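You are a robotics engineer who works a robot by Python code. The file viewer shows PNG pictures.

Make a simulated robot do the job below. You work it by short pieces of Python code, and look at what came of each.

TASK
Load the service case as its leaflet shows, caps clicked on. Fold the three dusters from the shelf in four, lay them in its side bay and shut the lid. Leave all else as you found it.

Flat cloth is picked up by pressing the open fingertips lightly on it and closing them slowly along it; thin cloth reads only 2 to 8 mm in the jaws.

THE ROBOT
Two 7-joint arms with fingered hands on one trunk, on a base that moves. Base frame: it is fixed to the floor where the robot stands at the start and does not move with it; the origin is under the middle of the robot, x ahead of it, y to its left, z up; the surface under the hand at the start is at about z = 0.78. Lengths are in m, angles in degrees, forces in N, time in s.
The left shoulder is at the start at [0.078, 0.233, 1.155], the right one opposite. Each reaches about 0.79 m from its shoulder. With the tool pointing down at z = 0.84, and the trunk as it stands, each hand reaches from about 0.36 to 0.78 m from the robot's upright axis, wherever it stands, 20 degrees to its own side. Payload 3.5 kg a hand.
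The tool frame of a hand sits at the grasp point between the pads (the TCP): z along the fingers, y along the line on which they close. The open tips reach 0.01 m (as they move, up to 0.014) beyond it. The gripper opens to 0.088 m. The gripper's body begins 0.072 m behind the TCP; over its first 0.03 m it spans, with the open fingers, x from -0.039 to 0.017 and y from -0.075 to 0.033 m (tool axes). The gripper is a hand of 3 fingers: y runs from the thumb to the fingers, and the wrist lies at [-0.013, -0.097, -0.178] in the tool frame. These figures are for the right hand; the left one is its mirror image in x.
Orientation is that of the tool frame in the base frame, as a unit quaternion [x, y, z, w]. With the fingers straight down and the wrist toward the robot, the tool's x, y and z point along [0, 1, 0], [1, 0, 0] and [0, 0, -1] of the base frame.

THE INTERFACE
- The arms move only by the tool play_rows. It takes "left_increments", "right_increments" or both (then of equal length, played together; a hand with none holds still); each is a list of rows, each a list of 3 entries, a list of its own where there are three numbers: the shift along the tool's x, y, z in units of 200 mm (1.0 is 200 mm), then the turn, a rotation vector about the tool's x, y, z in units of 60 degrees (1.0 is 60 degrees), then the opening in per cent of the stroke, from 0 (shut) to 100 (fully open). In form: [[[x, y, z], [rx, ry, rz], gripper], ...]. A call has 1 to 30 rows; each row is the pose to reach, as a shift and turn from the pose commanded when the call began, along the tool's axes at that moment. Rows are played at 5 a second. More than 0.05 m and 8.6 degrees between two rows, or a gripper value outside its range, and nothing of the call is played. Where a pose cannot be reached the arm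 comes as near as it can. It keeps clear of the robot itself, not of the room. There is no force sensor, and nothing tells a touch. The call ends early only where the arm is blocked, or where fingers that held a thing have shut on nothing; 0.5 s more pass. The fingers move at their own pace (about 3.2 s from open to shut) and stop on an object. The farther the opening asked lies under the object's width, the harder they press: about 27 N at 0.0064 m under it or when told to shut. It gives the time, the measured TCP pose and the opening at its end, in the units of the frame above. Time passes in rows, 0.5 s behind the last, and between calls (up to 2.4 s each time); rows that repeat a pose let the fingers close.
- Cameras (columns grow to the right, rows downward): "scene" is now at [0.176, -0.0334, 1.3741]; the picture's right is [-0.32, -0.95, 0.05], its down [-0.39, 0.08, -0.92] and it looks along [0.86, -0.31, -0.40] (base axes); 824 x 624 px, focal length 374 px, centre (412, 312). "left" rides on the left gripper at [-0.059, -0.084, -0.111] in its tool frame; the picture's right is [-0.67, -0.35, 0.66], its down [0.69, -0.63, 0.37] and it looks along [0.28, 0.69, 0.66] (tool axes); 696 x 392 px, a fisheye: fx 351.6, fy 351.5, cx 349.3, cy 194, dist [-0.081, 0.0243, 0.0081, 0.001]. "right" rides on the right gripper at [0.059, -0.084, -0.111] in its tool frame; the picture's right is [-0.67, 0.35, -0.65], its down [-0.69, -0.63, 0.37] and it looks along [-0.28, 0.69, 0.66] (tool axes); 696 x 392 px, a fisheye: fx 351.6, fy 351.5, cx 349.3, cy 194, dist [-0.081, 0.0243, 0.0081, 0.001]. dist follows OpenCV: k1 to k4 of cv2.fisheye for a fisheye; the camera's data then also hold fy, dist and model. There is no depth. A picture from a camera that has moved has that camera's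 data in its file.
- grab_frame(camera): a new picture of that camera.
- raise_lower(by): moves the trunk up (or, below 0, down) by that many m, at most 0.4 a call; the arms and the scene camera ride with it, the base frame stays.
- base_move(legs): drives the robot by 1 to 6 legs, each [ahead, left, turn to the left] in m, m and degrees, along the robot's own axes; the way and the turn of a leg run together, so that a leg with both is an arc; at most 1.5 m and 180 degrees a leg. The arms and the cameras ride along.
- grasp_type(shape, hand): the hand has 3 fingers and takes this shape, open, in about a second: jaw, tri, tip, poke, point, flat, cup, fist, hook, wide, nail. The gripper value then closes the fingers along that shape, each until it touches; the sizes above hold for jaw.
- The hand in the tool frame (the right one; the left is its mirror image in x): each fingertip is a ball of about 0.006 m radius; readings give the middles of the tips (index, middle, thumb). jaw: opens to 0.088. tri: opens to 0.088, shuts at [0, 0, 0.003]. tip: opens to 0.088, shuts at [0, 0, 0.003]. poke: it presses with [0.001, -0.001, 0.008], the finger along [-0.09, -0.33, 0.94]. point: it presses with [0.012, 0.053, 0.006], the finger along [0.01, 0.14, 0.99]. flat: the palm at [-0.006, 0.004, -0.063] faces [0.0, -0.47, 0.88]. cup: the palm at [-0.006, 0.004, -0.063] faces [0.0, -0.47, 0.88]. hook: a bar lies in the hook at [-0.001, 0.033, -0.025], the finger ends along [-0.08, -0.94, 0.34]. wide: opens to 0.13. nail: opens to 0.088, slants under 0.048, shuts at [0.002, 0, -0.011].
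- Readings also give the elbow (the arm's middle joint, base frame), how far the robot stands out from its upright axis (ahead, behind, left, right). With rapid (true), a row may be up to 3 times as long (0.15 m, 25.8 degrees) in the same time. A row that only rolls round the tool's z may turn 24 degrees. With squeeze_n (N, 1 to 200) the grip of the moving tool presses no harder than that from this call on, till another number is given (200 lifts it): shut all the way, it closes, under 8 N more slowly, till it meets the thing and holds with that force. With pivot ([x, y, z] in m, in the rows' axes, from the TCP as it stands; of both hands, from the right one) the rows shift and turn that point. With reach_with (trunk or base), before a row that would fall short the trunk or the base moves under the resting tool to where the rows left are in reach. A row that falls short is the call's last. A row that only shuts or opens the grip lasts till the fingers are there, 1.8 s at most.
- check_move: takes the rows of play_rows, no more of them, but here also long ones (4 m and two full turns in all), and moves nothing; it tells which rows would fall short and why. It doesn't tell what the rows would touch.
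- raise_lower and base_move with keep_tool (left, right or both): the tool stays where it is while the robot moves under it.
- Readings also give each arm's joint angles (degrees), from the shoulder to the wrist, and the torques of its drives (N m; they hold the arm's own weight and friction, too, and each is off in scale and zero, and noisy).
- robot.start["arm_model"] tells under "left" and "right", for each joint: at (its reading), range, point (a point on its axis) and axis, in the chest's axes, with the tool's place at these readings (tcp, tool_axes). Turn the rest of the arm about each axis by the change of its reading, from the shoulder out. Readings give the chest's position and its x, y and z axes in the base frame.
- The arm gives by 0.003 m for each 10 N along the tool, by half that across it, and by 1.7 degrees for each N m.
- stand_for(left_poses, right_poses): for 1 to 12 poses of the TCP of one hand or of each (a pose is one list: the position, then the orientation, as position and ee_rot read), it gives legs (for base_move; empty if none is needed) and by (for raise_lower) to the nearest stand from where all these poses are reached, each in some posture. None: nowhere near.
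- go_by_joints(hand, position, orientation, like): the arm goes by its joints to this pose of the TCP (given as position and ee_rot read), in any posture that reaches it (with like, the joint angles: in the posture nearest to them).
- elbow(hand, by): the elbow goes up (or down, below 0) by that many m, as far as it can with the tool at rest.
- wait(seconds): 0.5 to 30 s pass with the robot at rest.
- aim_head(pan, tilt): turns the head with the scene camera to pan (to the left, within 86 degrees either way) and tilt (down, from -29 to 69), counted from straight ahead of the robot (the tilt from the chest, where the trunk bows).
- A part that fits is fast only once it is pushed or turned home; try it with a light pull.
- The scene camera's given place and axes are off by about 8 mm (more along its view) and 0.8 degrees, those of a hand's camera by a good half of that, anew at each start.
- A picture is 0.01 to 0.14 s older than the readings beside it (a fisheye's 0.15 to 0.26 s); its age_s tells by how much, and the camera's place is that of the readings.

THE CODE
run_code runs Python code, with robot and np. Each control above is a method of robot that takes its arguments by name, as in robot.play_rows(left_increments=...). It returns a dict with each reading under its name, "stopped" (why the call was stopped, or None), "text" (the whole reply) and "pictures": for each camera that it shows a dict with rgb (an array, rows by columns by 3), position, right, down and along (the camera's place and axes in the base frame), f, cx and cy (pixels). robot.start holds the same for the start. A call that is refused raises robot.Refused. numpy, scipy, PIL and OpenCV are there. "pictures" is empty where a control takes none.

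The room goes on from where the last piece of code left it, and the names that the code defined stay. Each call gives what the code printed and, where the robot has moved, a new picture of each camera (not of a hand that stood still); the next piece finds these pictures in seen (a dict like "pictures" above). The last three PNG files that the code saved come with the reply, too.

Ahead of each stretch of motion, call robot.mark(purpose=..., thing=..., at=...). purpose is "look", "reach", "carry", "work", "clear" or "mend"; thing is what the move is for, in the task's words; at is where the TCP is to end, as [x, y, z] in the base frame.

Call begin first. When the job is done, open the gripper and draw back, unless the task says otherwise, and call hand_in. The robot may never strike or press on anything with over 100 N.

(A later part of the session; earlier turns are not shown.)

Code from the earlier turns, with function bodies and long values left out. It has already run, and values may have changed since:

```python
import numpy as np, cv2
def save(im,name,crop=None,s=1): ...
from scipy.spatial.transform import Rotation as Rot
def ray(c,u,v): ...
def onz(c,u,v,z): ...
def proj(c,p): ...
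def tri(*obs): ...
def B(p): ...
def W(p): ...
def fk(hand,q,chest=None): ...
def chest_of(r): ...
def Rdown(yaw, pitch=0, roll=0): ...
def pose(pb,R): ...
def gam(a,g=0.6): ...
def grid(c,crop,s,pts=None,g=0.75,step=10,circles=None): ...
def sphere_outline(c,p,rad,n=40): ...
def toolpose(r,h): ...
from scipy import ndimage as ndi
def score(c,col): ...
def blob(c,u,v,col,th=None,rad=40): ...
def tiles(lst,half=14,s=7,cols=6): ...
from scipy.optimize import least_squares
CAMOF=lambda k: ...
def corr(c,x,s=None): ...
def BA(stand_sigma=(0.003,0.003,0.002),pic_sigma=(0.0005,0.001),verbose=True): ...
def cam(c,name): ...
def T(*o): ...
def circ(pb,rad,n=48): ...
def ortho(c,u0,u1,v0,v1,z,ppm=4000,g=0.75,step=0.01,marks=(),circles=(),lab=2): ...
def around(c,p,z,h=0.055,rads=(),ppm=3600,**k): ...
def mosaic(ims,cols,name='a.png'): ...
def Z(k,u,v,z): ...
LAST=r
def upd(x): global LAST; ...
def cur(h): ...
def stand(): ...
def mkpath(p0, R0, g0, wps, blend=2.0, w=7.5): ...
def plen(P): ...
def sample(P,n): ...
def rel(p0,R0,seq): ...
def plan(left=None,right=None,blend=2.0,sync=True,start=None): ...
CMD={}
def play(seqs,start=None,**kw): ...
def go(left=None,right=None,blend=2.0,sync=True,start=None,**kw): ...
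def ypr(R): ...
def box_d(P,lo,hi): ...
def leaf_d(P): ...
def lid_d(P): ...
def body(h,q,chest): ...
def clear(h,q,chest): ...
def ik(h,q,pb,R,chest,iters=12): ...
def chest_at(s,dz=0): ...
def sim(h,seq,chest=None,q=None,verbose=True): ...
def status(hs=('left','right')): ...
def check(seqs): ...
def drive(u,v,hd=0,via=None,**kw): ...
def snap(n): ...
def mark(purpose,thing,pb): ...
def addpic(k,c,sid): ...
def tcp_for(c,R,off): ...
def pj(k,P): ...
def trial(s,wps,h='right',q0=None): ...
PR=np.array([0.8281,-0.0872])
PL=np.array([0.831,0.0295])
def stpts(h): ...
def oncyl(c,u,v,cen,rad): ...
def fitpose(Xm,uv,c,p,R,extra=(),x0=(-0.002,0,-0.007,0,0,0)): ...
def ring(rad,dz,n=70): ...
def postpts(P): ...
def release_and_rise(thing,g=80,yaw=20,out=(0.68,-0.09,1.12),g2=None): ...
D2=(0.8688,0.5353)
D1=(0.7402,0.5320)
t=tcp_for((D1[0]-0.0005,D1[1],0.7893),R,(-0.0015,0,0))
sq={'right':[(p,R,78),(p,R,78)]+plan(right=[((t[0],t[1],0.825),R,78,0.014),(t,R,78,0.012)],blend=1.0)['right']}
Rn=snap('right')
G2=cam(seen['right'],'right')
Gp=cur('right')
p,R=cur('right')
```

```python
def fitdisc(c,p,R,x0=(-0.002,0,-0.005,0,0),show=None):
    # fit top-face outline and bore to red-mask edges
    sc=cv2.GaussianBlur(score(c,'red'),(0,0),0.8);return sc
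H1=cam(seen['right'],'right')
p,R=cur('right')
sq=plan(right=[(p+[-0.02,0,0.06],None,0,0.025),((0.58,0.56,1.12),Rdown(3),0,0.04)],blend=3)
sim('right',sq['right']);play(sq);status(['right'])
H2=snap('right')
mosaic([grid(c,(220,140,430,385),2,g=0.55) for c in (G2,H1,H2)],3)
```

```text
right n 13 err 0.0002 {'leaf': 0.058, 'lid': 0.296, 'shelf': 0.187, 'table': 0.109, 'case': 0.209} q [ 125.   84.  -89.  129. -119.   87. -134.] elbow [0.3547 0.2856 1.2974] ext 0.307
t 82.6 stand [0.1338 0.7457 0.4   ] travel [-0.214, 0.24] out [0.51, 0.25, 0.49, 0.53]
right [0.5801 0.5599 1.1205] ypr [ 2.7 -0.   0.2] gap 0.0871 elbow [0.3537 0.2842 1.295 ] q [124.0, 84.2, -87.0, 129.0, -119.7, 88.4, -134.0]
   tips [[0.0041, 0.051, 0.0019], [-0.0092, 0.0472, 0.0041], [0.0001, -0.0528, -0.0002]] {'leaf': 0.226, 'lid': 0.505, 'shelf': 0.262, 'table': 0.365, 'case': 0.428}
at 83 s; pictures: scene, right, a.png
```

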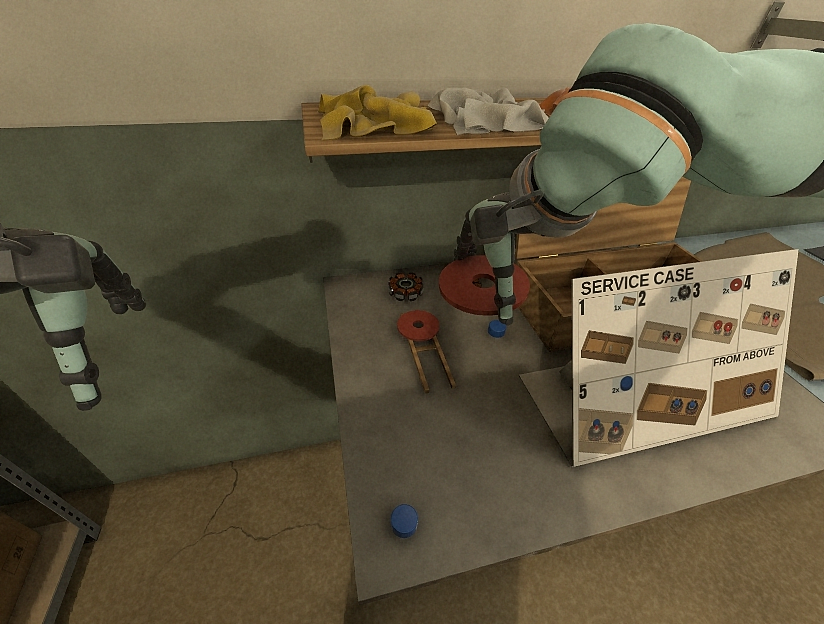

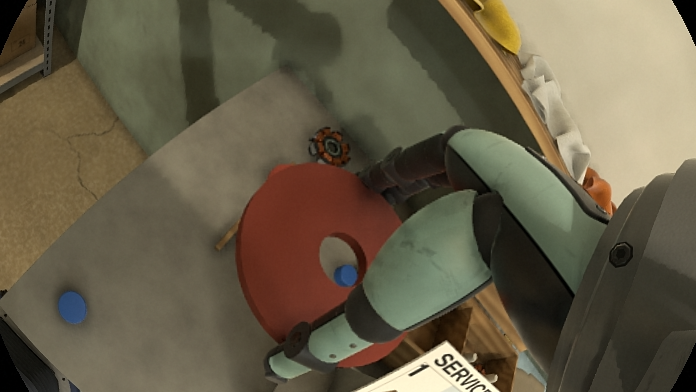

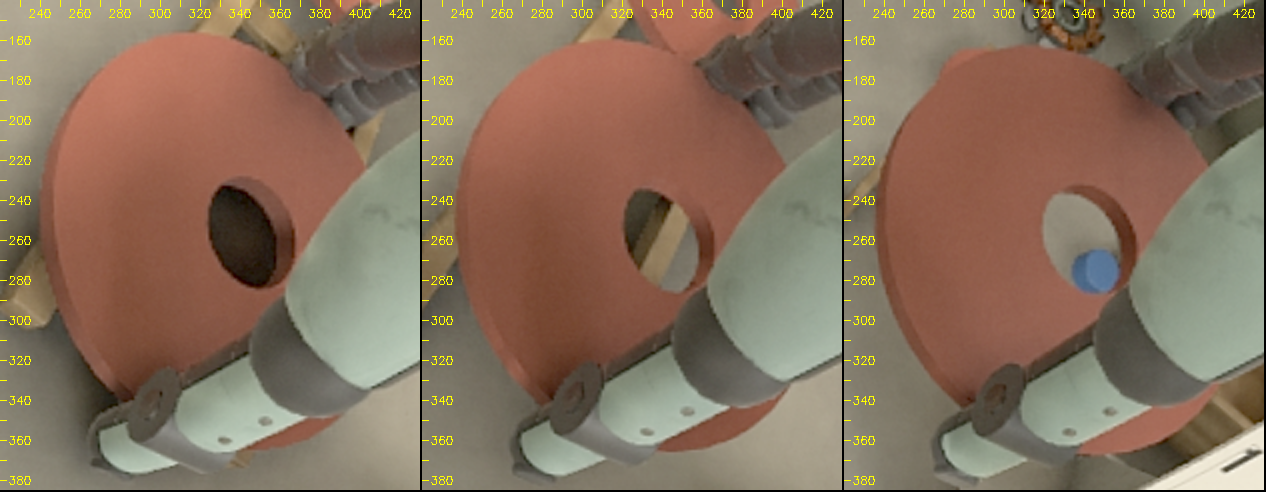

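```python
drive(0.21,-0.045,17);status(['right'])
def rawtool(c,p,R): # camera in tool frame
    d=dict(c);d.update(position=R.T@(c['position']-W(p)),right=R.T@c['right'],down=R.T@c['down'],along=R.T@c['along']);return d
def fitdisc(c,p,R,name='a.png',th=None):
    ct=rawtool(c,p,R);a=cv2.GaussianBlur(c['rgb'].astype(np.float32),(0,0),0.8)
    sc=(a[...,0]-2*a[...,1]+a[...,2])/(a.sum(2)+10)
    lvl=np.median(sc[230:290,260:305]);th=0.55*lvl if th is None else th
    m=(sc>th).astype(np.uint8);m=cv2.morphologyEx(m,cv2.MORPH_OPEN,np.ones((3,3)));l,n=ndi.label(m);m=(l==l[260,280]).astype(np.uint8)
    cs,_=cv2.findContours(m,cv2.RETR_LIST,cv2.CHAIN_APPROX_NONE);P=np.vstack([k[:,0] for k in cs]).astype(float)
    dh=np.hypot(P[:,0]-341,P[:,1]-260)
    hole=P[(dh<36)&(P[:,0]<358)][::2];outer=P[(dh>60)&(P[:,0]<350)&(P[:,1]<325)&(P[:,0]+P[:,1]*1.3<700)][::3]
    lo=P[(P[:,1]>355)&(P[:,0]>345)&(P[:,0]<380)][::2];outer=np.vstack([outer,lo])
    rays=lambda Q:np.array([ray(ct,*q)[1] for q in Q]);ro,rh=rays(outer),rays(hole);o=ct['position']
    def rad(x,d,dz):
        Q=Rot.from_rotvec([x[3],x[4],0]).as_matrix();oo=Q.T@(o-x[:3]);dd=d@Q;t=(dz-oo[2])/dd[:,2];return np.hypot(oo[0]+t*dd[:,0],oo[1]+t*dd[:,1])
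    def res(x): return np.r_[np.minimum(rad(x,ro,0),rad(x,ro,0.005))-0.0458,np.maximum(rad(x,rh,0),rad(x,rh,0.005))-0.0122]*1000
    s=least_squares(res,[-0.002,0,-0.005,0,0],loss='cauchy',f_scale=0.4,x_scale=[.001]*3+[.02]*2);x=s.x
    print('disc',x[:3],np.degrees(x[3:]),'med res',np.median(np.abs(res(x))),len(ro),len(rh))
    Q=Rot.from_rotvec([x[3],x[4],0]).as_matrix()
    pts=np.vstack([[x[:3]+Q@[rr*np.cos(t),rr*np.sin(t),dz] for t in np.linspace(0,6.283,n)] for rr,dz,n in ((0.046,0,80),(0.046,0.005,80),(0.012,0,30),(0.012,0.005,30))])
    return x[:3],Q,grid(c,(220,140,430,385),3,proj(ct,pts),g=0.6)
o1=fitdisc(G2,*Gp);o2=fitdisc(snap('right'),*cur('right'))
mosaic([o1[2],o2[2]],2)
```

```text
t 87.3 stand [ 0.2087 -0.0406 17.6   ] travel [-0.214, 0.24] out [0.51, 0.25, 0.49, 0.53]
right [ 0.6943 -0.0832  1.1203] ypr [19.9  0.1  0.1] gap 0.0867 elbow [ 0.5597 -0.413   1.295 ] q [124.0, 84.2, -87.0, 129.0, -119.7, 88.3, -134.0]
   tips [[0.0041, 0.051, 0.0019], [-0.0088, 0.0467, 0.0034], [-0.0007, -0.0517, 0.0012]] {'leaf': 0.143, 'lid': 0.312, 'shelf': 0.22, 'table': 0.322, 'case': 0.304}
disc [-0.0007 -0.0029 -0.0091] [1.819  4.0197] med res 0.22695833051096514 77 60
disc [-0.0008 -0.0018 -0.0067] [-1.3315 -7.5717] med res 0.2355500610191283 78 55
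at 87 s; pictures: scene, right, left, a.png
```

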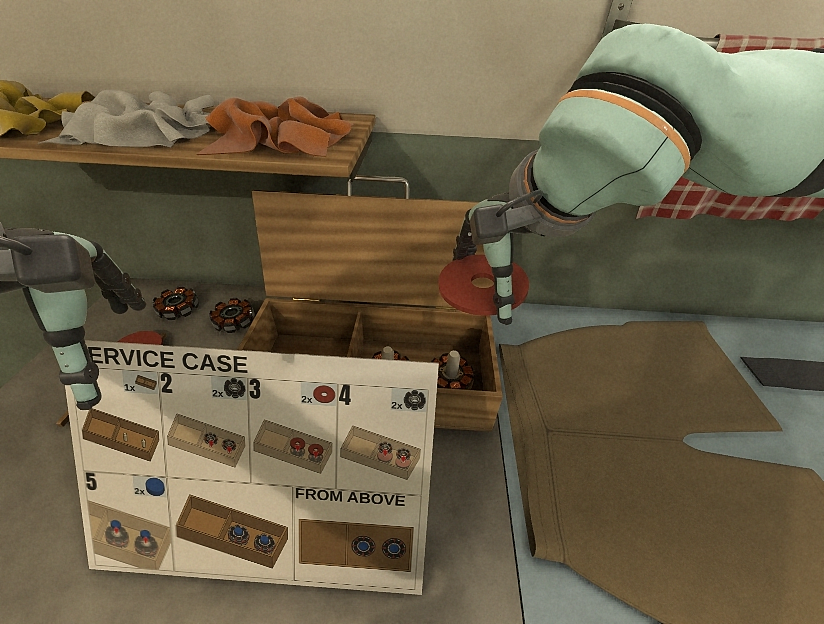

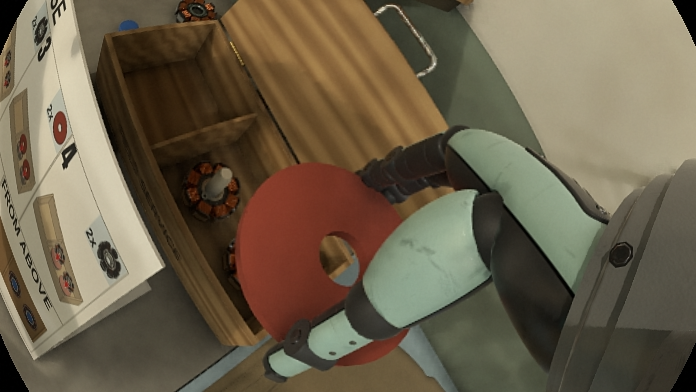

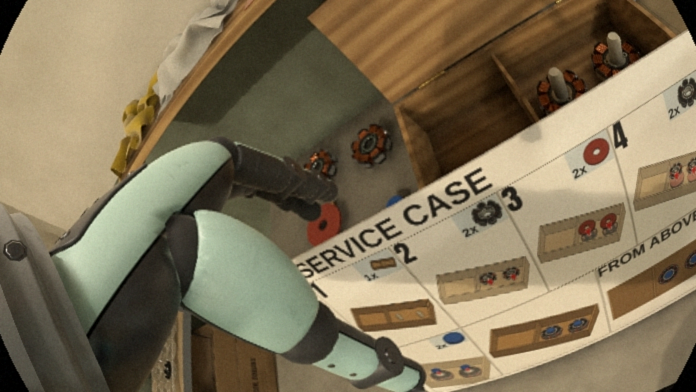

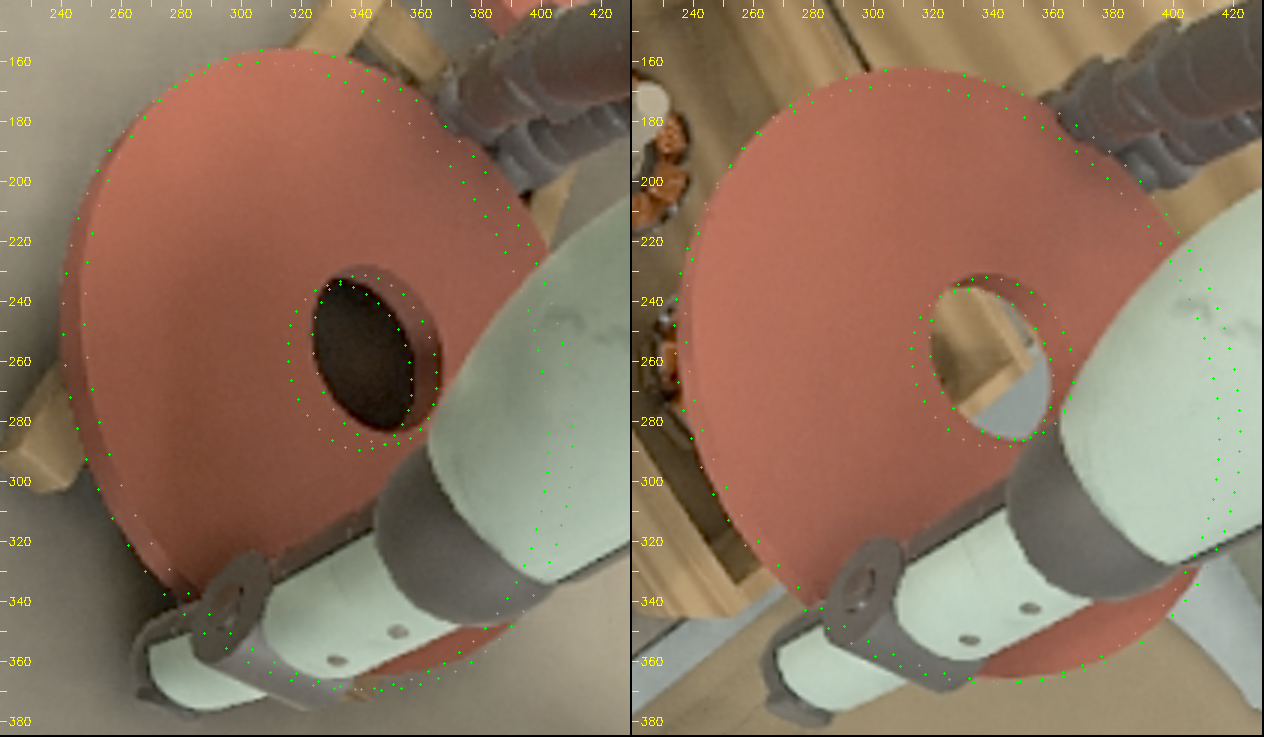

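```python
Q=Rot.from_rotvec(np.radians([-1,-8,0])).as_matrix();R=Rdown(20)@Q.T;off=np.array([-0.0018,0.0005,-0.004])
p=tcp_for((*PR,0.882),R,off)
sq=plan(right=[((0.80,-0.09,1.02),R,0,0.04),((p[0],p[1],0.92),R,0,0.032),(p,R,0,0.016)],blend=2.5)
sim('right',sq['right']);play(sq);status(['right'])
```

```text
right n 12 err 0.0002 {'leaf': 0.062, 'lid': 0.099, 'shelf': 0.181, 'table': 0.151, 'case': 0.051} q [  88.   70.  -94.  102. -134.   46. -121.] elbow [ 0.6239 -0.3823  1.1702] ext 0.413
t 90.0 stand [ 0.2087 -0.0405 17.6   ] travel [-0.214, 0.24] out [0.64, 0.25, 0.49, 0.53]
right [ 0.8269 -0.0852  0.8785] ypr [20.1 -1.1  8. ] gap 0.0823 elbow [ 0.6224 -0.3842  1.172 ] q [87.4, 70.8, -93.4, 103.4, -134.4, 47.1, -120.9]
   tips [[0.0046, 0.05, 0.0023], [-0.0088, 0.0467, 0.0034], [-0.0003, -0.0508, 0.001]] {'leaf': 0.074, 'lid': 0.102, 'shelf': 0.213, 'table': 0.154, 'case': 0.054}
at 90 s; pictures: scene, right
```

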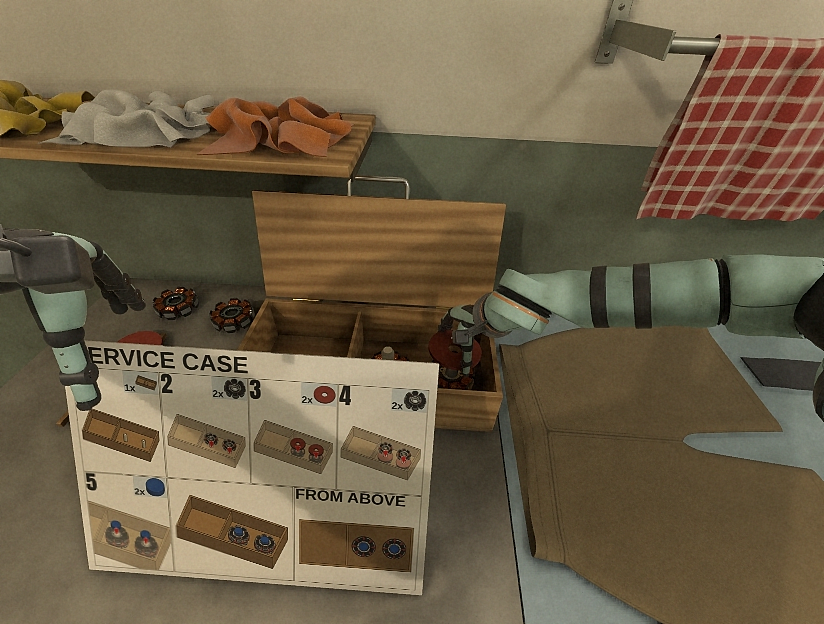

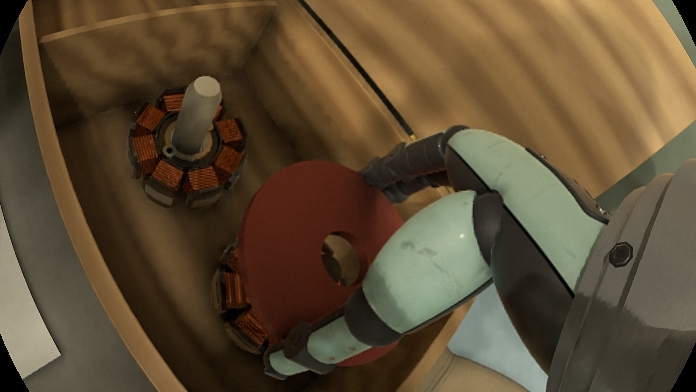

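```python
Rn=cam(seen['right'],'right');Ln=snap('left');p,R=cur('right')
x,Qd,im=fitdisc(Rn,p,R);h=p+B(R@(x+[-0.001,0.0025,0.0025]));print('disc centre',h,'post',PR,'normal',B(R@Qd@[0,0,-1]))
al=np.vstack([circ(h,0.012,24),circ(h,0.046,70),circ((*PR,0.8667),0.008,16)])
mosaic([grid(Rn,(220,140,430,385),3,pj(Rn,al),g=0.55),grid(Ln,(560,0,670,100),6,pj(Ln,al),g=0.6)],2)
```

```text
disc [ 0.0003 -0.0053 -0.0134] [ -3.7863 -12.487 ] med res 0.8660370534896676 128 60
disc centre [ 0.8253 -0.0882  0.8892] post [ 0.8281 -0.0872] normal [-0.0708  0.0576  0.9958]
at 90 s; pictures: a.png
```

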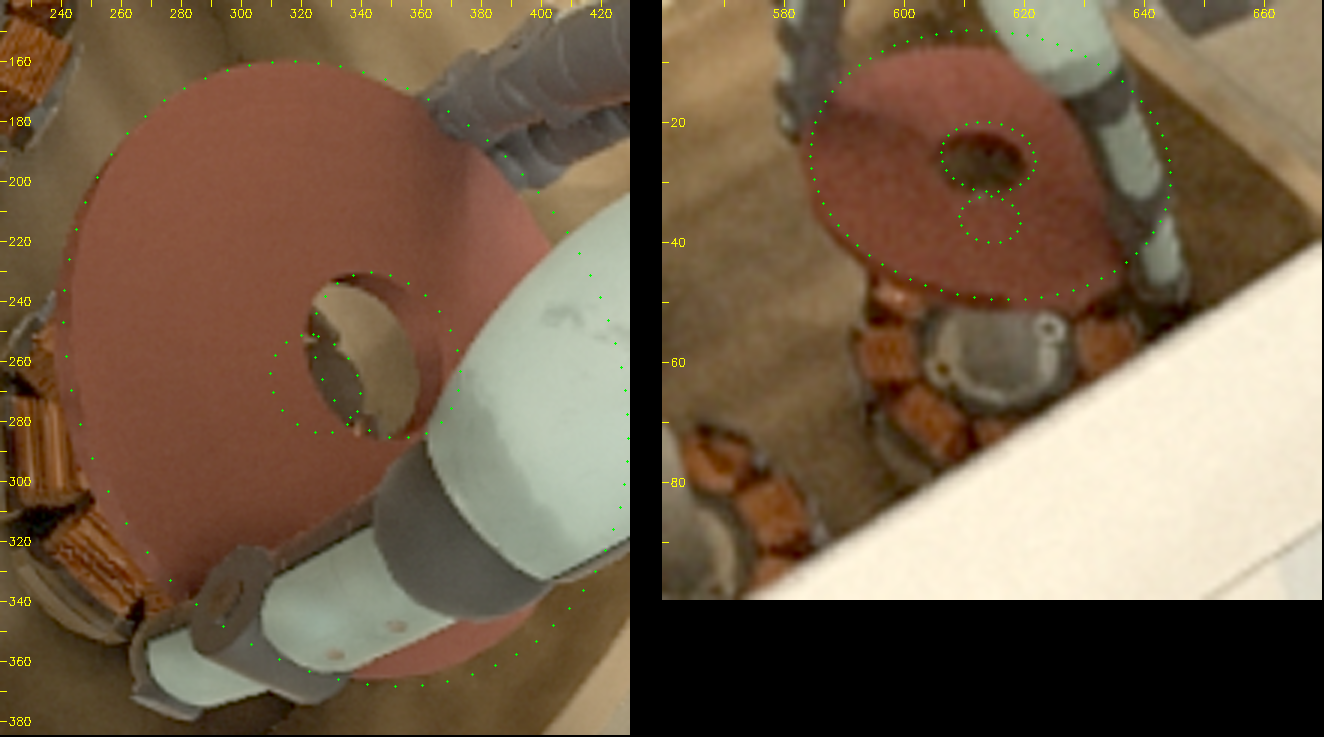

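```python
Q=Rot.from_rotvec(np.radians([0,-4,0])).as_matrix();R=Rdown(20)@Q.T;off=np.array([-0.002,0.0003,-0.005])
a=tcp_for((*PR,0.878),R,off);b=tcp_for((*PR,0.858),R,off);c=tcp_for((*PR,0.828),R,off)
go(right=[(a,R,0,0.005),(b,R,0,0.007),(c,R,0,0.011)],blend=1.0);status(['right'])
```

```text
t 92.1 stand [ 0.2086 -0.0406 17.6   ] travel [-0.214, 0.24] out [0.64, 0.25, 0.49, 0.52]
right [ 0.8272 -0.0817  0.8315] ypr [20.1  0.6  3.8] gap 0.0876 elbow [ 0.631  -0.3683  1.143 ] q [82.6, 65.4, -94.3, 100.4, -147.1, 48.4, -114.3]
   tips [[0.0061, 0.055, 0.0], [-0.0092, 0.0482, 0.0027], [0.0021, -0.0546, -0.0002]] {'leaf': 0.074, 'lid': 0.091, 'shelf': 0.226, 'table': 0.109, 'case': 0.009}
at 92 s; pictures: scene, right
```

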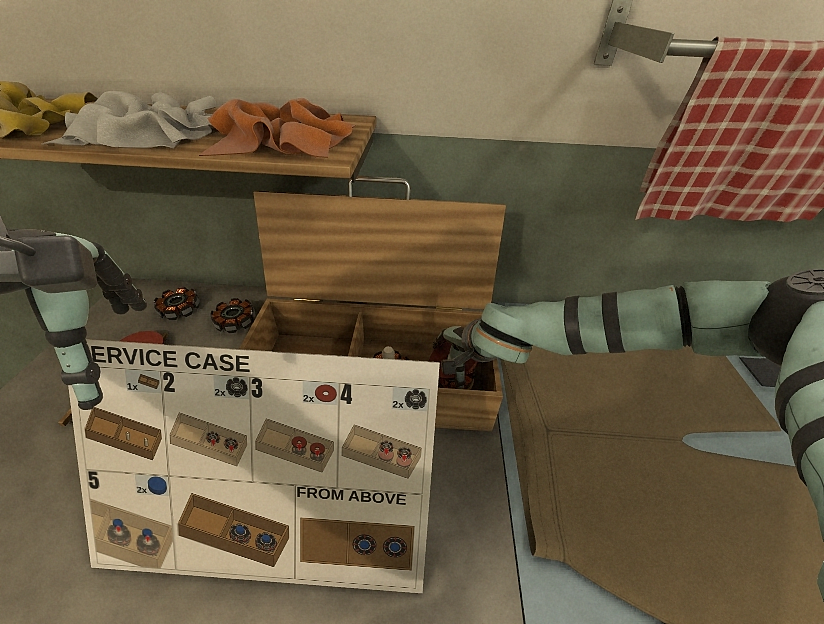

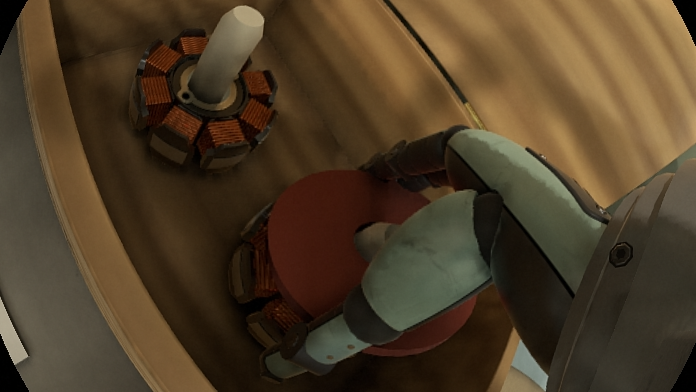

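```python
Rn=cam(seen['right'],'right');Ln=snap('left');Cn=cam(seen['scene'],'scene');p,R=cur('right');print(LAST['right_joint torques'])
al=np.vstack([circ((*PR,0.842),0.012,24),circ((*PR,0.842),0.046,70),circ((*PR,0.8667),0.008,16),circ((*PR,0.81),0.043,50)])
mosaic([grid(Rn,(220,140,500,385),2.5,pj(Rn,al),g=0.5),grid(Ln,(560,0,690,100),5,pj(Ln,al),g=0.6),grid(Cn,(420,295,540,405),6,pj(Cn,al),g=0.6)],2)
```

```text
[1.82, 3.07, -1.75, 0.02, 0.82, 1.24, -0.23]
at 92 s; pictures: a.png
```

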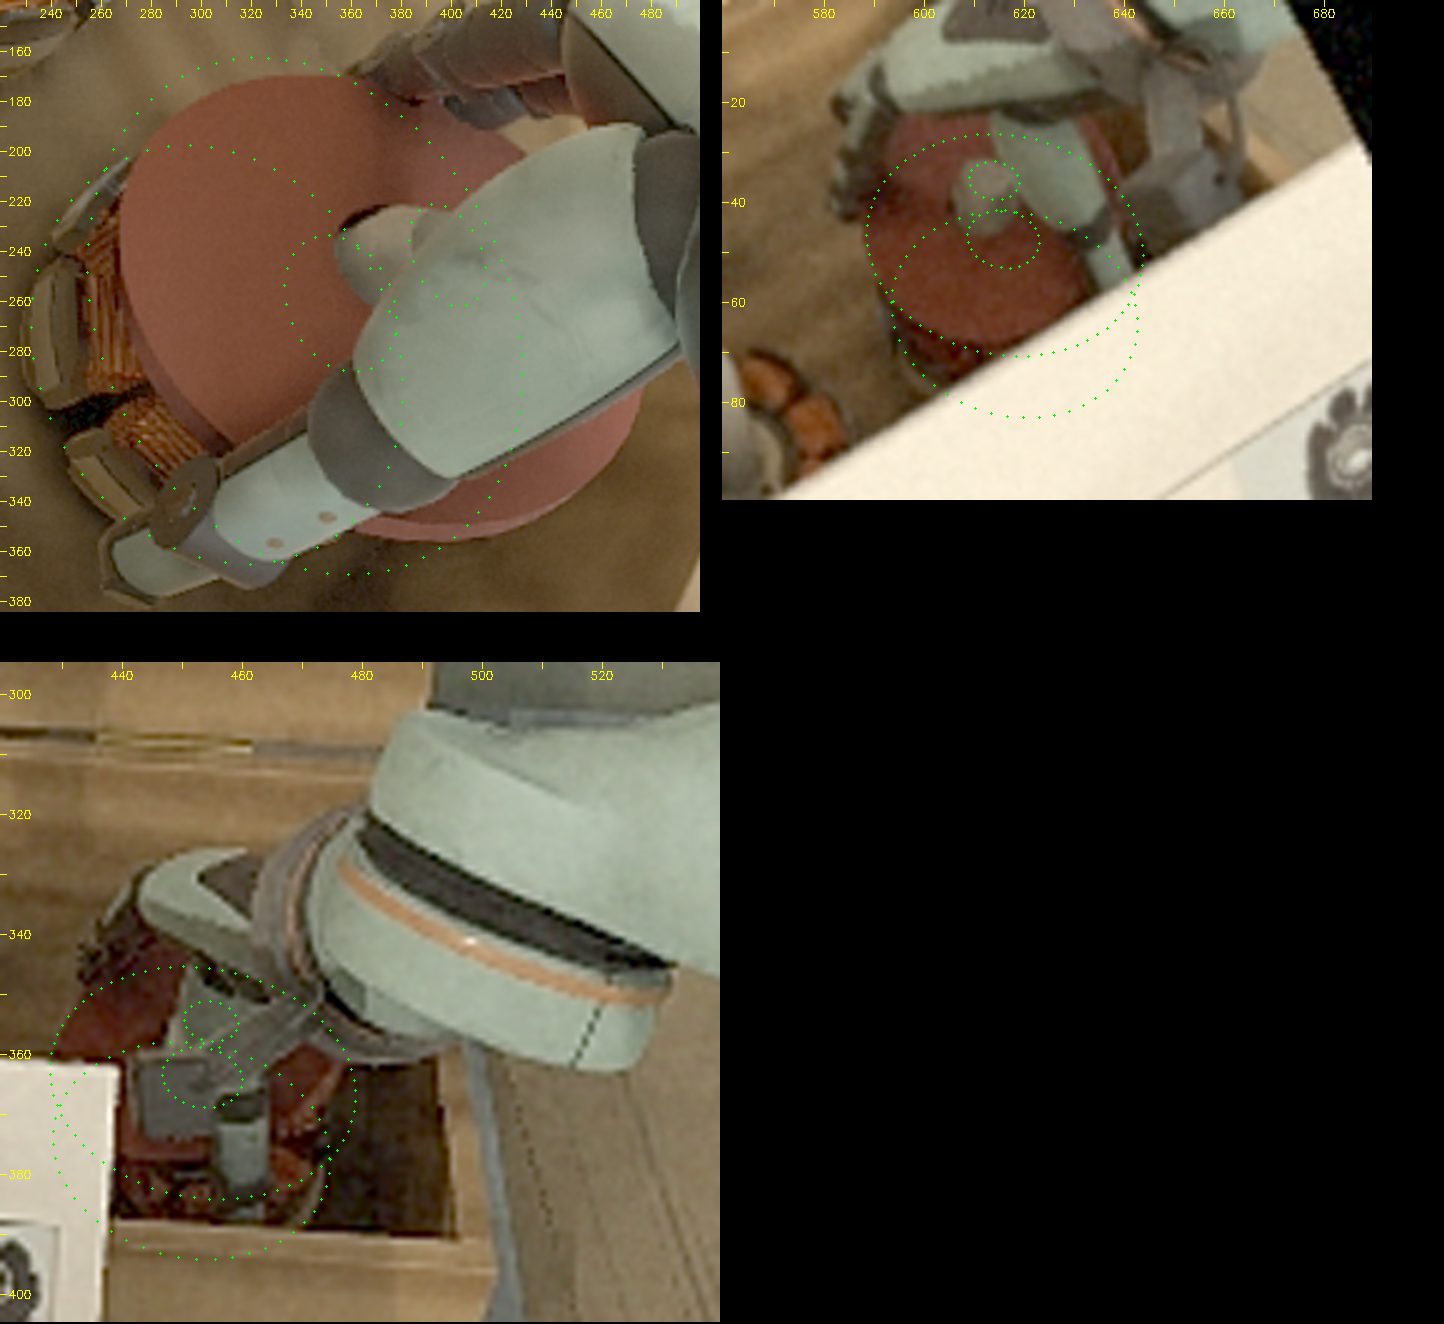

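```python
mark('mend','first red disc',(0.827,-0.085,0.84))
p0,R0_=CMD['right']
t=p0+[0,0,0.016]
play({'right':[(p0+[0,0,0.009],R0_,72),(t,R0_,82),(t,R0_,82)]},start={'right':(p0,R0_)});status(['right']);print(LAST['right_joint torques'])
```

```text
t 93.2 stand [ 0.2087 -0.0406 17.6   ] travel [-0.214, 0.24] out [0.64, 0.25, 0.49, 0.52]
right [ 0.8268 -0.0847  0.8392] ypr [20.1 -0.1  3.9] gap 0.1041 elbow [ 0.6303 -0.3724  1.15  ] q [83.9, 66.7, -94.5, 101.8, -145.3, 49.2, -115.7]
   tips [[0.0049, 0.0589, -0.0027], [-0.0107, 0.0617, -0.0035], [0.0005, -0.0603, -0.0044]] {'leaf': 0.075, 'lid': 0.093, 'shelf': 0.223, 'table': 0.117, 'case': 0.017}
[10.73, 3.28, 5.74, -0.02, -0.32, -0.17, 0.12]
at 93 s; pictures: scene, right
```

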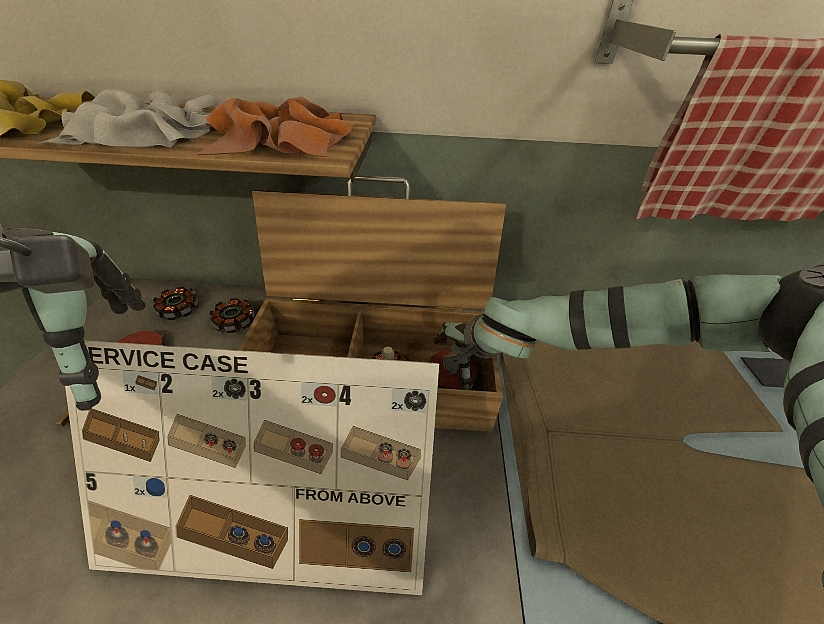

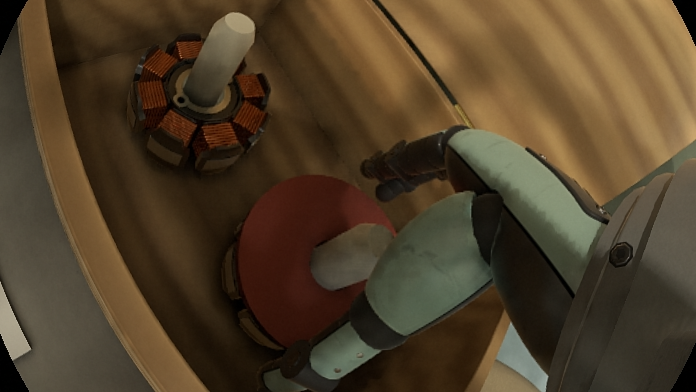

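```python
Rn=cam(seen['right'],'right');addpic('R9',seen['right'],4)
mosaic([around(Rn,PR,0.8667,h=0.025,rads=(0.008,),ppm=8000,g=0.5),around(Rn,PL,0.8667,h=0.025,rads=(0.008,),ppm=8000,g=0.5),around(Rn,PR,0.823,h=0.06,rads=(0.012,0.046),g=0.5),around(Rn,PL,0.816,h=0.06,rads=(0.0165,0.043),g=0.5)],4)
p,R=cur('right');mark('clear','first red disc',(0.68,-0.09,1.12))
go(right=[((p[0],p[1],0.94),Rdown(20),81,0.03),((0.79,-0.085,1.05),None,81,0.045),((0.68,-0.09,1.12),None,81,0.045)],blend=1.5);status(['right'])
for s in [(0.17,0.78,0),(0.19,0.82,0),(0.22,0.86,0),(0.22,0.82,-5)]:
    trial(s,[((0.80,0.545,0.93),Rdown(-1),0,.04),((*D2,0.87),None,0,.03),((*D2,0.79),None,0,.02)])
```

```text
t 95.9 stand [ 0.2087 -0.0405 17.6   ] travel [-0.214, 0.24] out [0.5, 0.25, 0.49, 0.54]
right [ 0.6797 -0.0903  1.1197] ypr [20.   0.4  0.3] gap 0.1021 elbow [ 0.5516 -0.4227  1.294 ] q [124.2, 86.5, -86.2, 132.5, -119.5, 88.9, -133.0]
   tips [[0.0055, 0.057, -0.0003], [-0.009, 0.0586, -0.0014], [0.0003, -0.0601, -0.0033]] {'leaf': 0.143, 'lid': 0.325, 'shelf': 0.235, 'table': 0.322, 'case': 0.306}
stand (0.17, 0.78, 0) start [0.6007 0.5903 1.1218] [2. 0. 0.]
right n 17 err 0.0001 {'leaf': 0.042, 'lid': 0.226, 'shelf': 0.077, 'table': 0.065, 'case': 0.193} q [  81.   42.  -93.   54. -121.   40. -142.] elbow [0.5272 0.4333 1.0884] ext 0.550
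stand (0.19, 0.82, 0) start [0.6207 0.6303 1.1218] [2. 0. 0.]
right n 16 err 0.0001 {'leaf': 0.045, 'lid': 0.226, 'shelf': 0.077, 'table': 0.065, 'case': 0.193} q [  80.   50.  -94.   62. -122.   37. -139.] elbow [0.5316 0.4369 1.0993] ext 0.534
stand (0.22, 0.86, 0) start [0.6507 0.6703 1.1218] [2. 0. 0.]
right n 16 err 0.0001 {'leaf': 0.047, 'lid': 0.226, 'shelf': 0.077, 'table': 0.065, 'case': 0.193} q [  79.   59.  -96.   71. -125.   34. -135.] elbow [0.5388 0.4397 1.1134] ext 0.512
stand (0.22, 0.82, -5) start [0.6325 0.5934 1.1218] [-3.  0.  0.]
right n 16 err 0.0001 {'leaf': 0.036, 'lid': 0.226, 'shelf': 0.077, 'table': 0.065, 'case': 0.193} q [  81.   47.  -94.   66. -128.   39. -136.] elbow [0.5367 0.4237 1.0991] ext 0.524
at 96 s; pictures: scene, right, a.png
```

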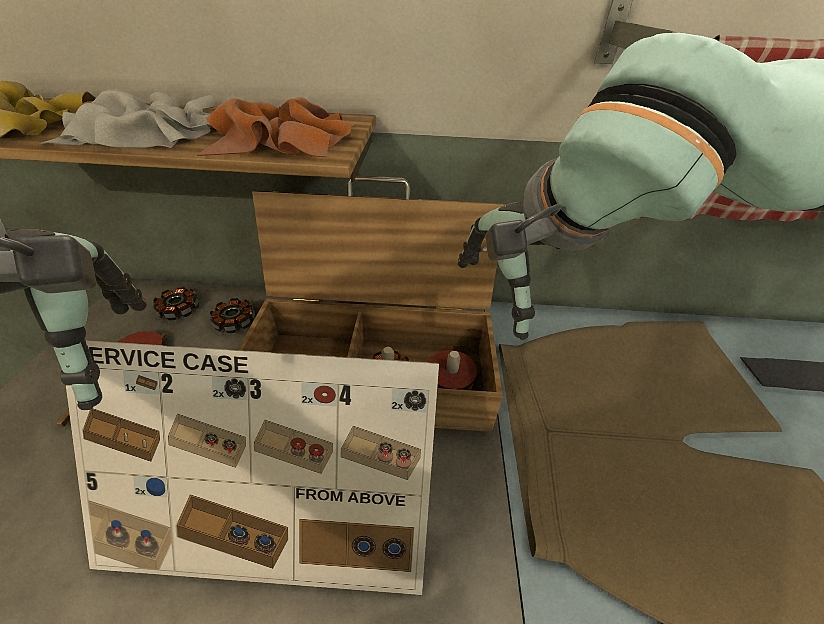

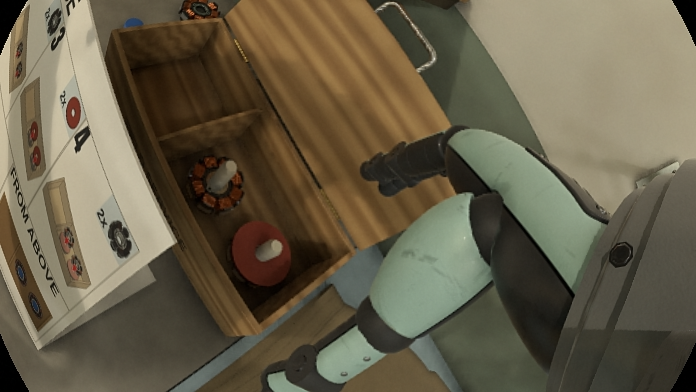

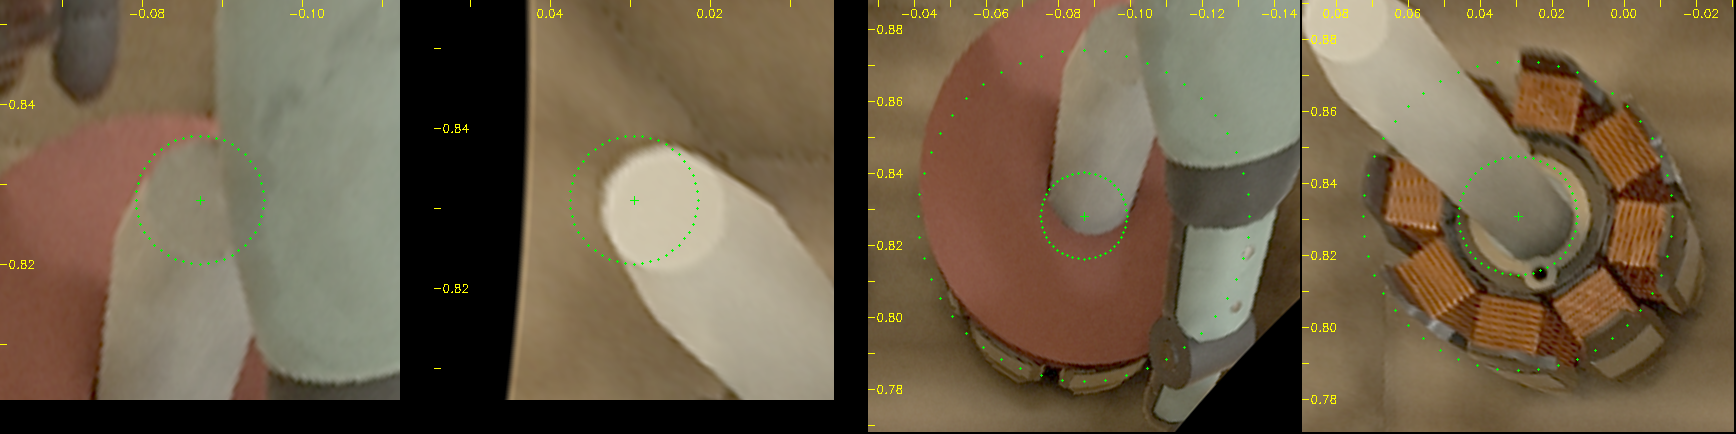

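```python
D2=(0.8692,0.5338)
mark('reach','second red disc',(*D2,0.79))
drive(0.19,0.82,0)
R=Rdown(-1);p=tcp_for((D2[0]+0.002,D2[1],0.815),R,(-0.0015,0,0))
sq=plan(right=[((0.79,0.55,0.94),R,77,0.045),((p[0],p[1],0.86),R,77,0.035),(p,R,77,0.02)])
sim('right',sq['right']);play(sq);status(['right'])
```

```text
right n 14 err 0.0001 {'leaf': 0.055, 'lid': 0.226, 'shelf': 0.081, 'table': 0.09, 'case': 0.203} q [  82.   53.  -94.   62. -117.   38. -146.] elbow [0.5255 0.4474 1.1146] ext 0.532
t 104.0 stand [ 0.1949  0.8478 -0.6   ] travel [-0.215, 0.24] out [0.75, 0.25, 0.49, 0.47]
right [0.8717 0.5352 0.8149] ypr [-1.1 -0.2  0.1] gap 0.0957 elbow [0.5239 0.4443 1.118 ] q [82.0, 54.4, -94.1, 64.0, -117.7, 38.0, -144.7]
   tips [[0.0059, 0.0521, 0.0004], [-0.0087, 0.0561, 0.0003], [0.0005, -0.0562, -0.0017]] {'leaf': 0.054, 'lid': 0.226, 'shelf': 0.124, 'table': 0.092, 'case': 0.204}
at 104 s; pictures: scene, right, left
```

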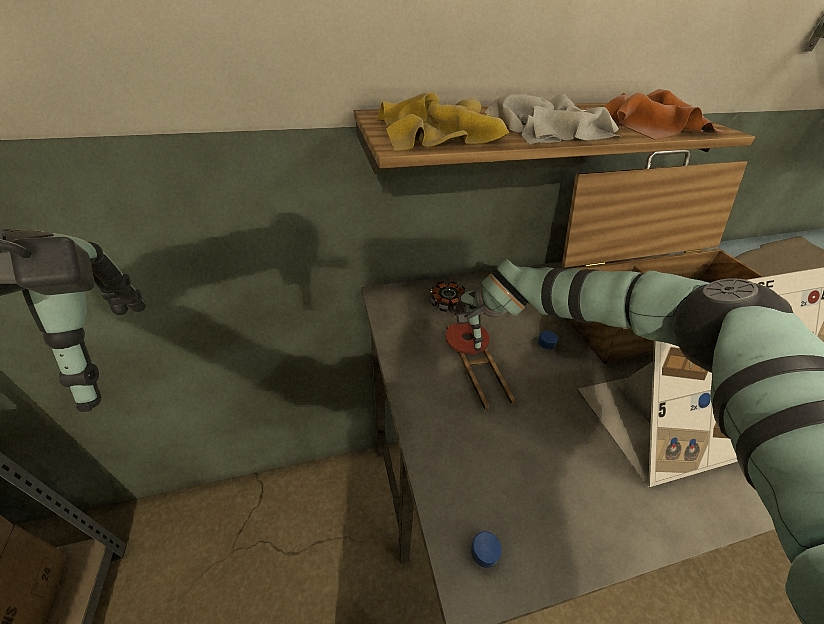

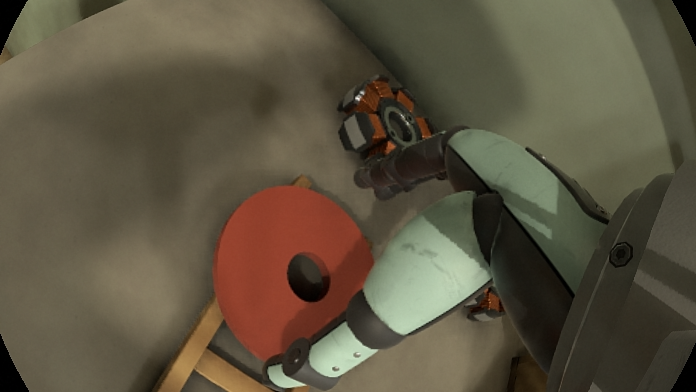

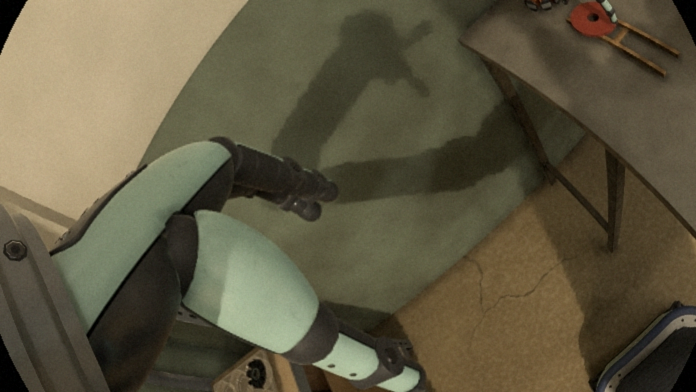

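```python
Rn=cam(seen['right'],'right');p,R=cur('right');addpic('R10',seen['right'],5)
tp=[p+B(R@np.array(t)) for t in LAST['right_fingertips']];print(tp)
mosaic([ortho(Rn,0.79,0.94,0.47,0.60,0.796,4500,marks=[D2]+tp,circles=[(*D2,0.012),(*D2,0.046)]),around(Rn,(1.008,0.526),0.806,rads=(0.0165,0.043))],2)
```

```text
[array([0.9239, 0.5401, 0.8143]), array([0.9276, 0.5254, 0.8143]), array([0.8155, 0.5368, 0.8168])]
at 104 s; pictures: a.png
```

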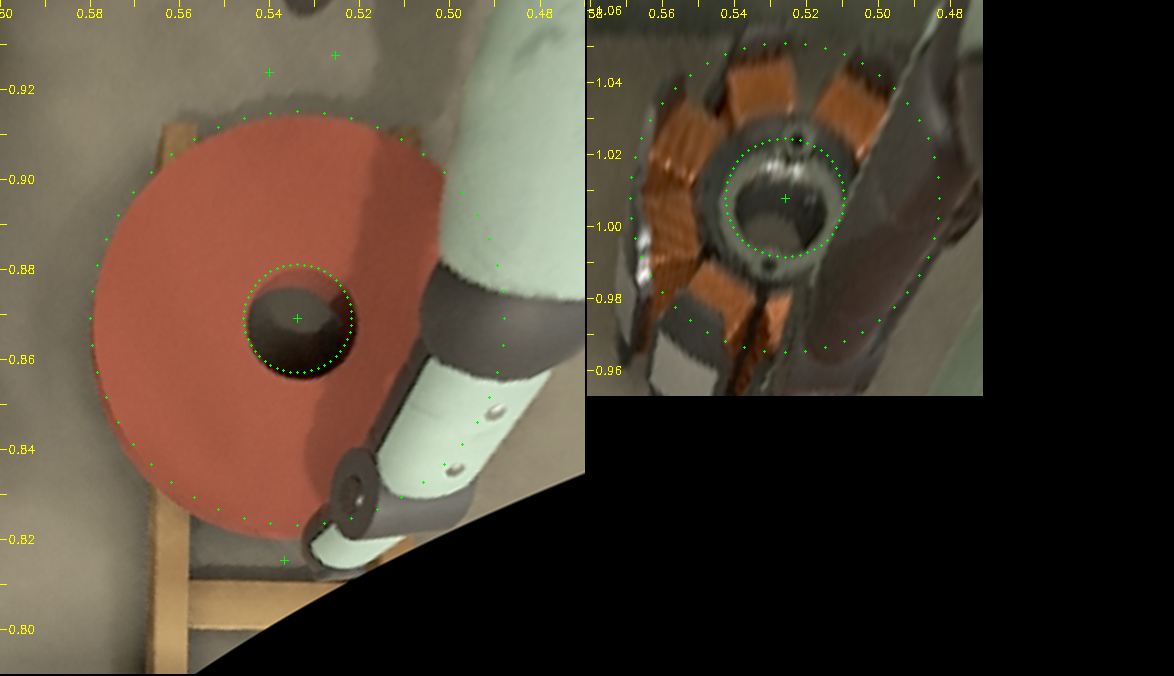

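```python
R=Rdown(-1);t=np.array([0.8700,0.5340,0.7898])
sq=plan(right=[(t,R,77,0.009)],blend=1.0);sq['right']+=[(t,R,77),(t,R,0),(t,R,0)]
play(sq,squeeze_n=5.5);status(['right'])
mark('carry','second red disc',(0.831,0.03,0.85))
p,R=cur('right')
go(right=[(p+[0,0,0.016],None,0,0.008),(p+[-0.003,0,0.04],None,0,0.015)],blend=1.0);status(['right'])
```

```text
t 106.4 stand [ 0.1949  0.8478 -0.6   ] travel [-0.215, 0.24] out [0.74, 0.25, 0.49, 0.46]
right [0.87   0.5347 0.7906] ypr [-1.1  0.2  0. ] gap 0.088 elbow [0.5244 0.4494 1.102 ] q [79.5, 52.4, -94.0, 61.6, -119.3, 35.3, -142.7]
   tips [[0.0048, 0.0502, 0.0022], [-0.0083, 0.0457, 0.0029], [0.0001, -0.0522, -0.001]] {'leaf': 0.054, 'lid': 0.226, 'shelf': 0.148, 'table': 0.069, 'case': 0.194}
t 107.8 stand [ 0.1949  0.8478 -0.6   ] travel [-0.215, 0.24] out [0.74, 0.25, 0.49, 0.48]
right [0.8669 0.5346 0.8298] ypr [-1.1  0.3  0. ] gap 0.0805 elbow [0.5186 0.4358 1.129 ] q [83.5, 56.9, -94.4, 68.1, -119.7, 39.3, -142.6]
   tips [[0.0047, 0.0495, 0.0019], [-0.0085, 0.0457, 0.0044], [0.0001, -0.0522, -0.001]] {'leaf': 0.053, 'lid': 0.23, 'shelf': 0.114, 'table': 0.108, 'case': 0.21}
at 108 s; pictures: scene, right
```

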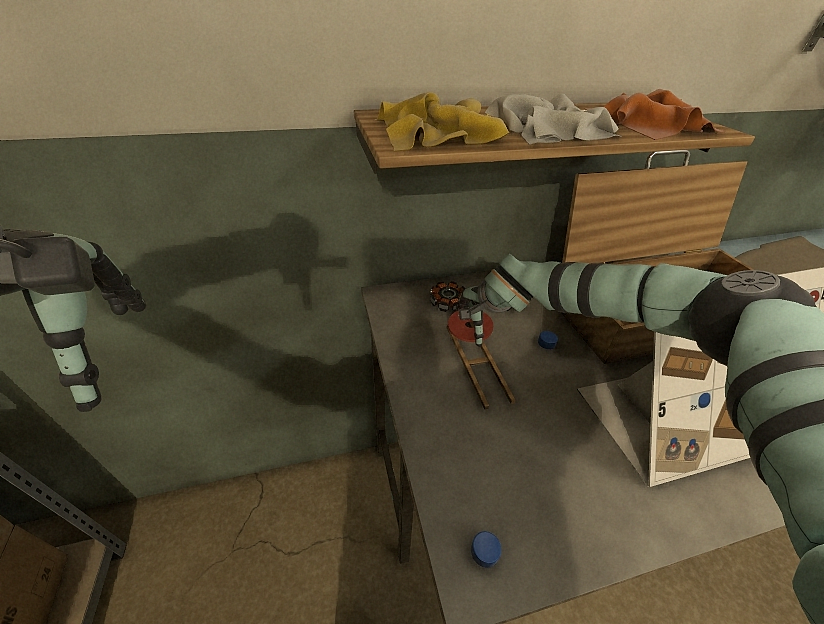

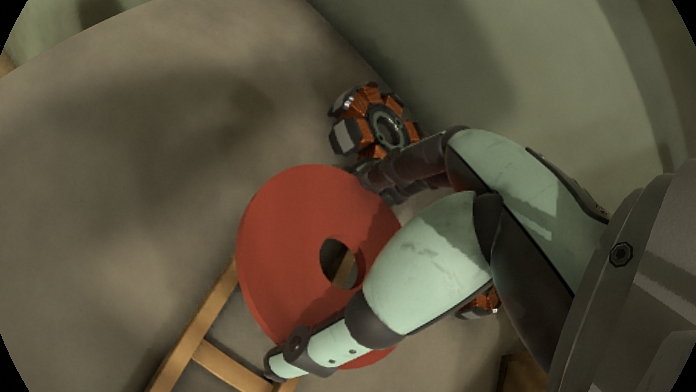

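```python
p,R=cur('right')
sq=plan(right=[((0.80,0.56,0.90),None,0,0.03),((0.63,0.66,1.12),Rdown(3),0,0.04)],blend=3)
sim('right',sq['right']);play(sq);print(LAST['right_finger_gap'],LAST['right_fingertips'])
if not LAST['stopped']:
    drive(0.21,-0.04,17);status(['right'])
    o2=fitdisc(snap('right'),*cur('right'));mosaic([o2[2]],1)
```

```text
right n 14 err 0.0001 {'leaf': 0.054, 'lid': 0.232, 'shelf': 0.104, 'table': 0.109, 'case': 0.211} q [ 124.   84.  -87.  131. -119.   88. -133.] elbow [0.4106 0.3827 1.2959] ext 0.298
0.088 [[0.0047, 0.0495, 0.0019], [-0.0085, 0.0457, 0.0044], [0.0001, -0.0522, -0.001]]
t 115.9 stand [ 0.2171 -0.0593 17.8   ] travel [-0.214, 0.24] out [0.5, 0.25, 0.49, 0.53]
right [ 0.6893 -0.1025  1.1205] ypr [21.5 -0.  -0.2] gap 0.0876 elbow [ 0.568  -0.4373  1.293 ] q [122.6, 84.5, -84.3, 130.9, -119.8, 89.5, -134.1]
   tips [[0.0047, 0.0495, 0.0019], [-0.0085, 0.0457, 0.0044], [-0.0001, -0.0524, 0.0]] {'leaf': 0.15, 'lid': 0.315, 'shelf': 0.237, 'table': 0.321, 'case': 0.305}
disc [-0.0015 -0.0037 -0.0067] [-0.8914 -5.9785] med res 0.24891570749875896 78 62
at 116 s; pictures: scene, right, left, a.png
```

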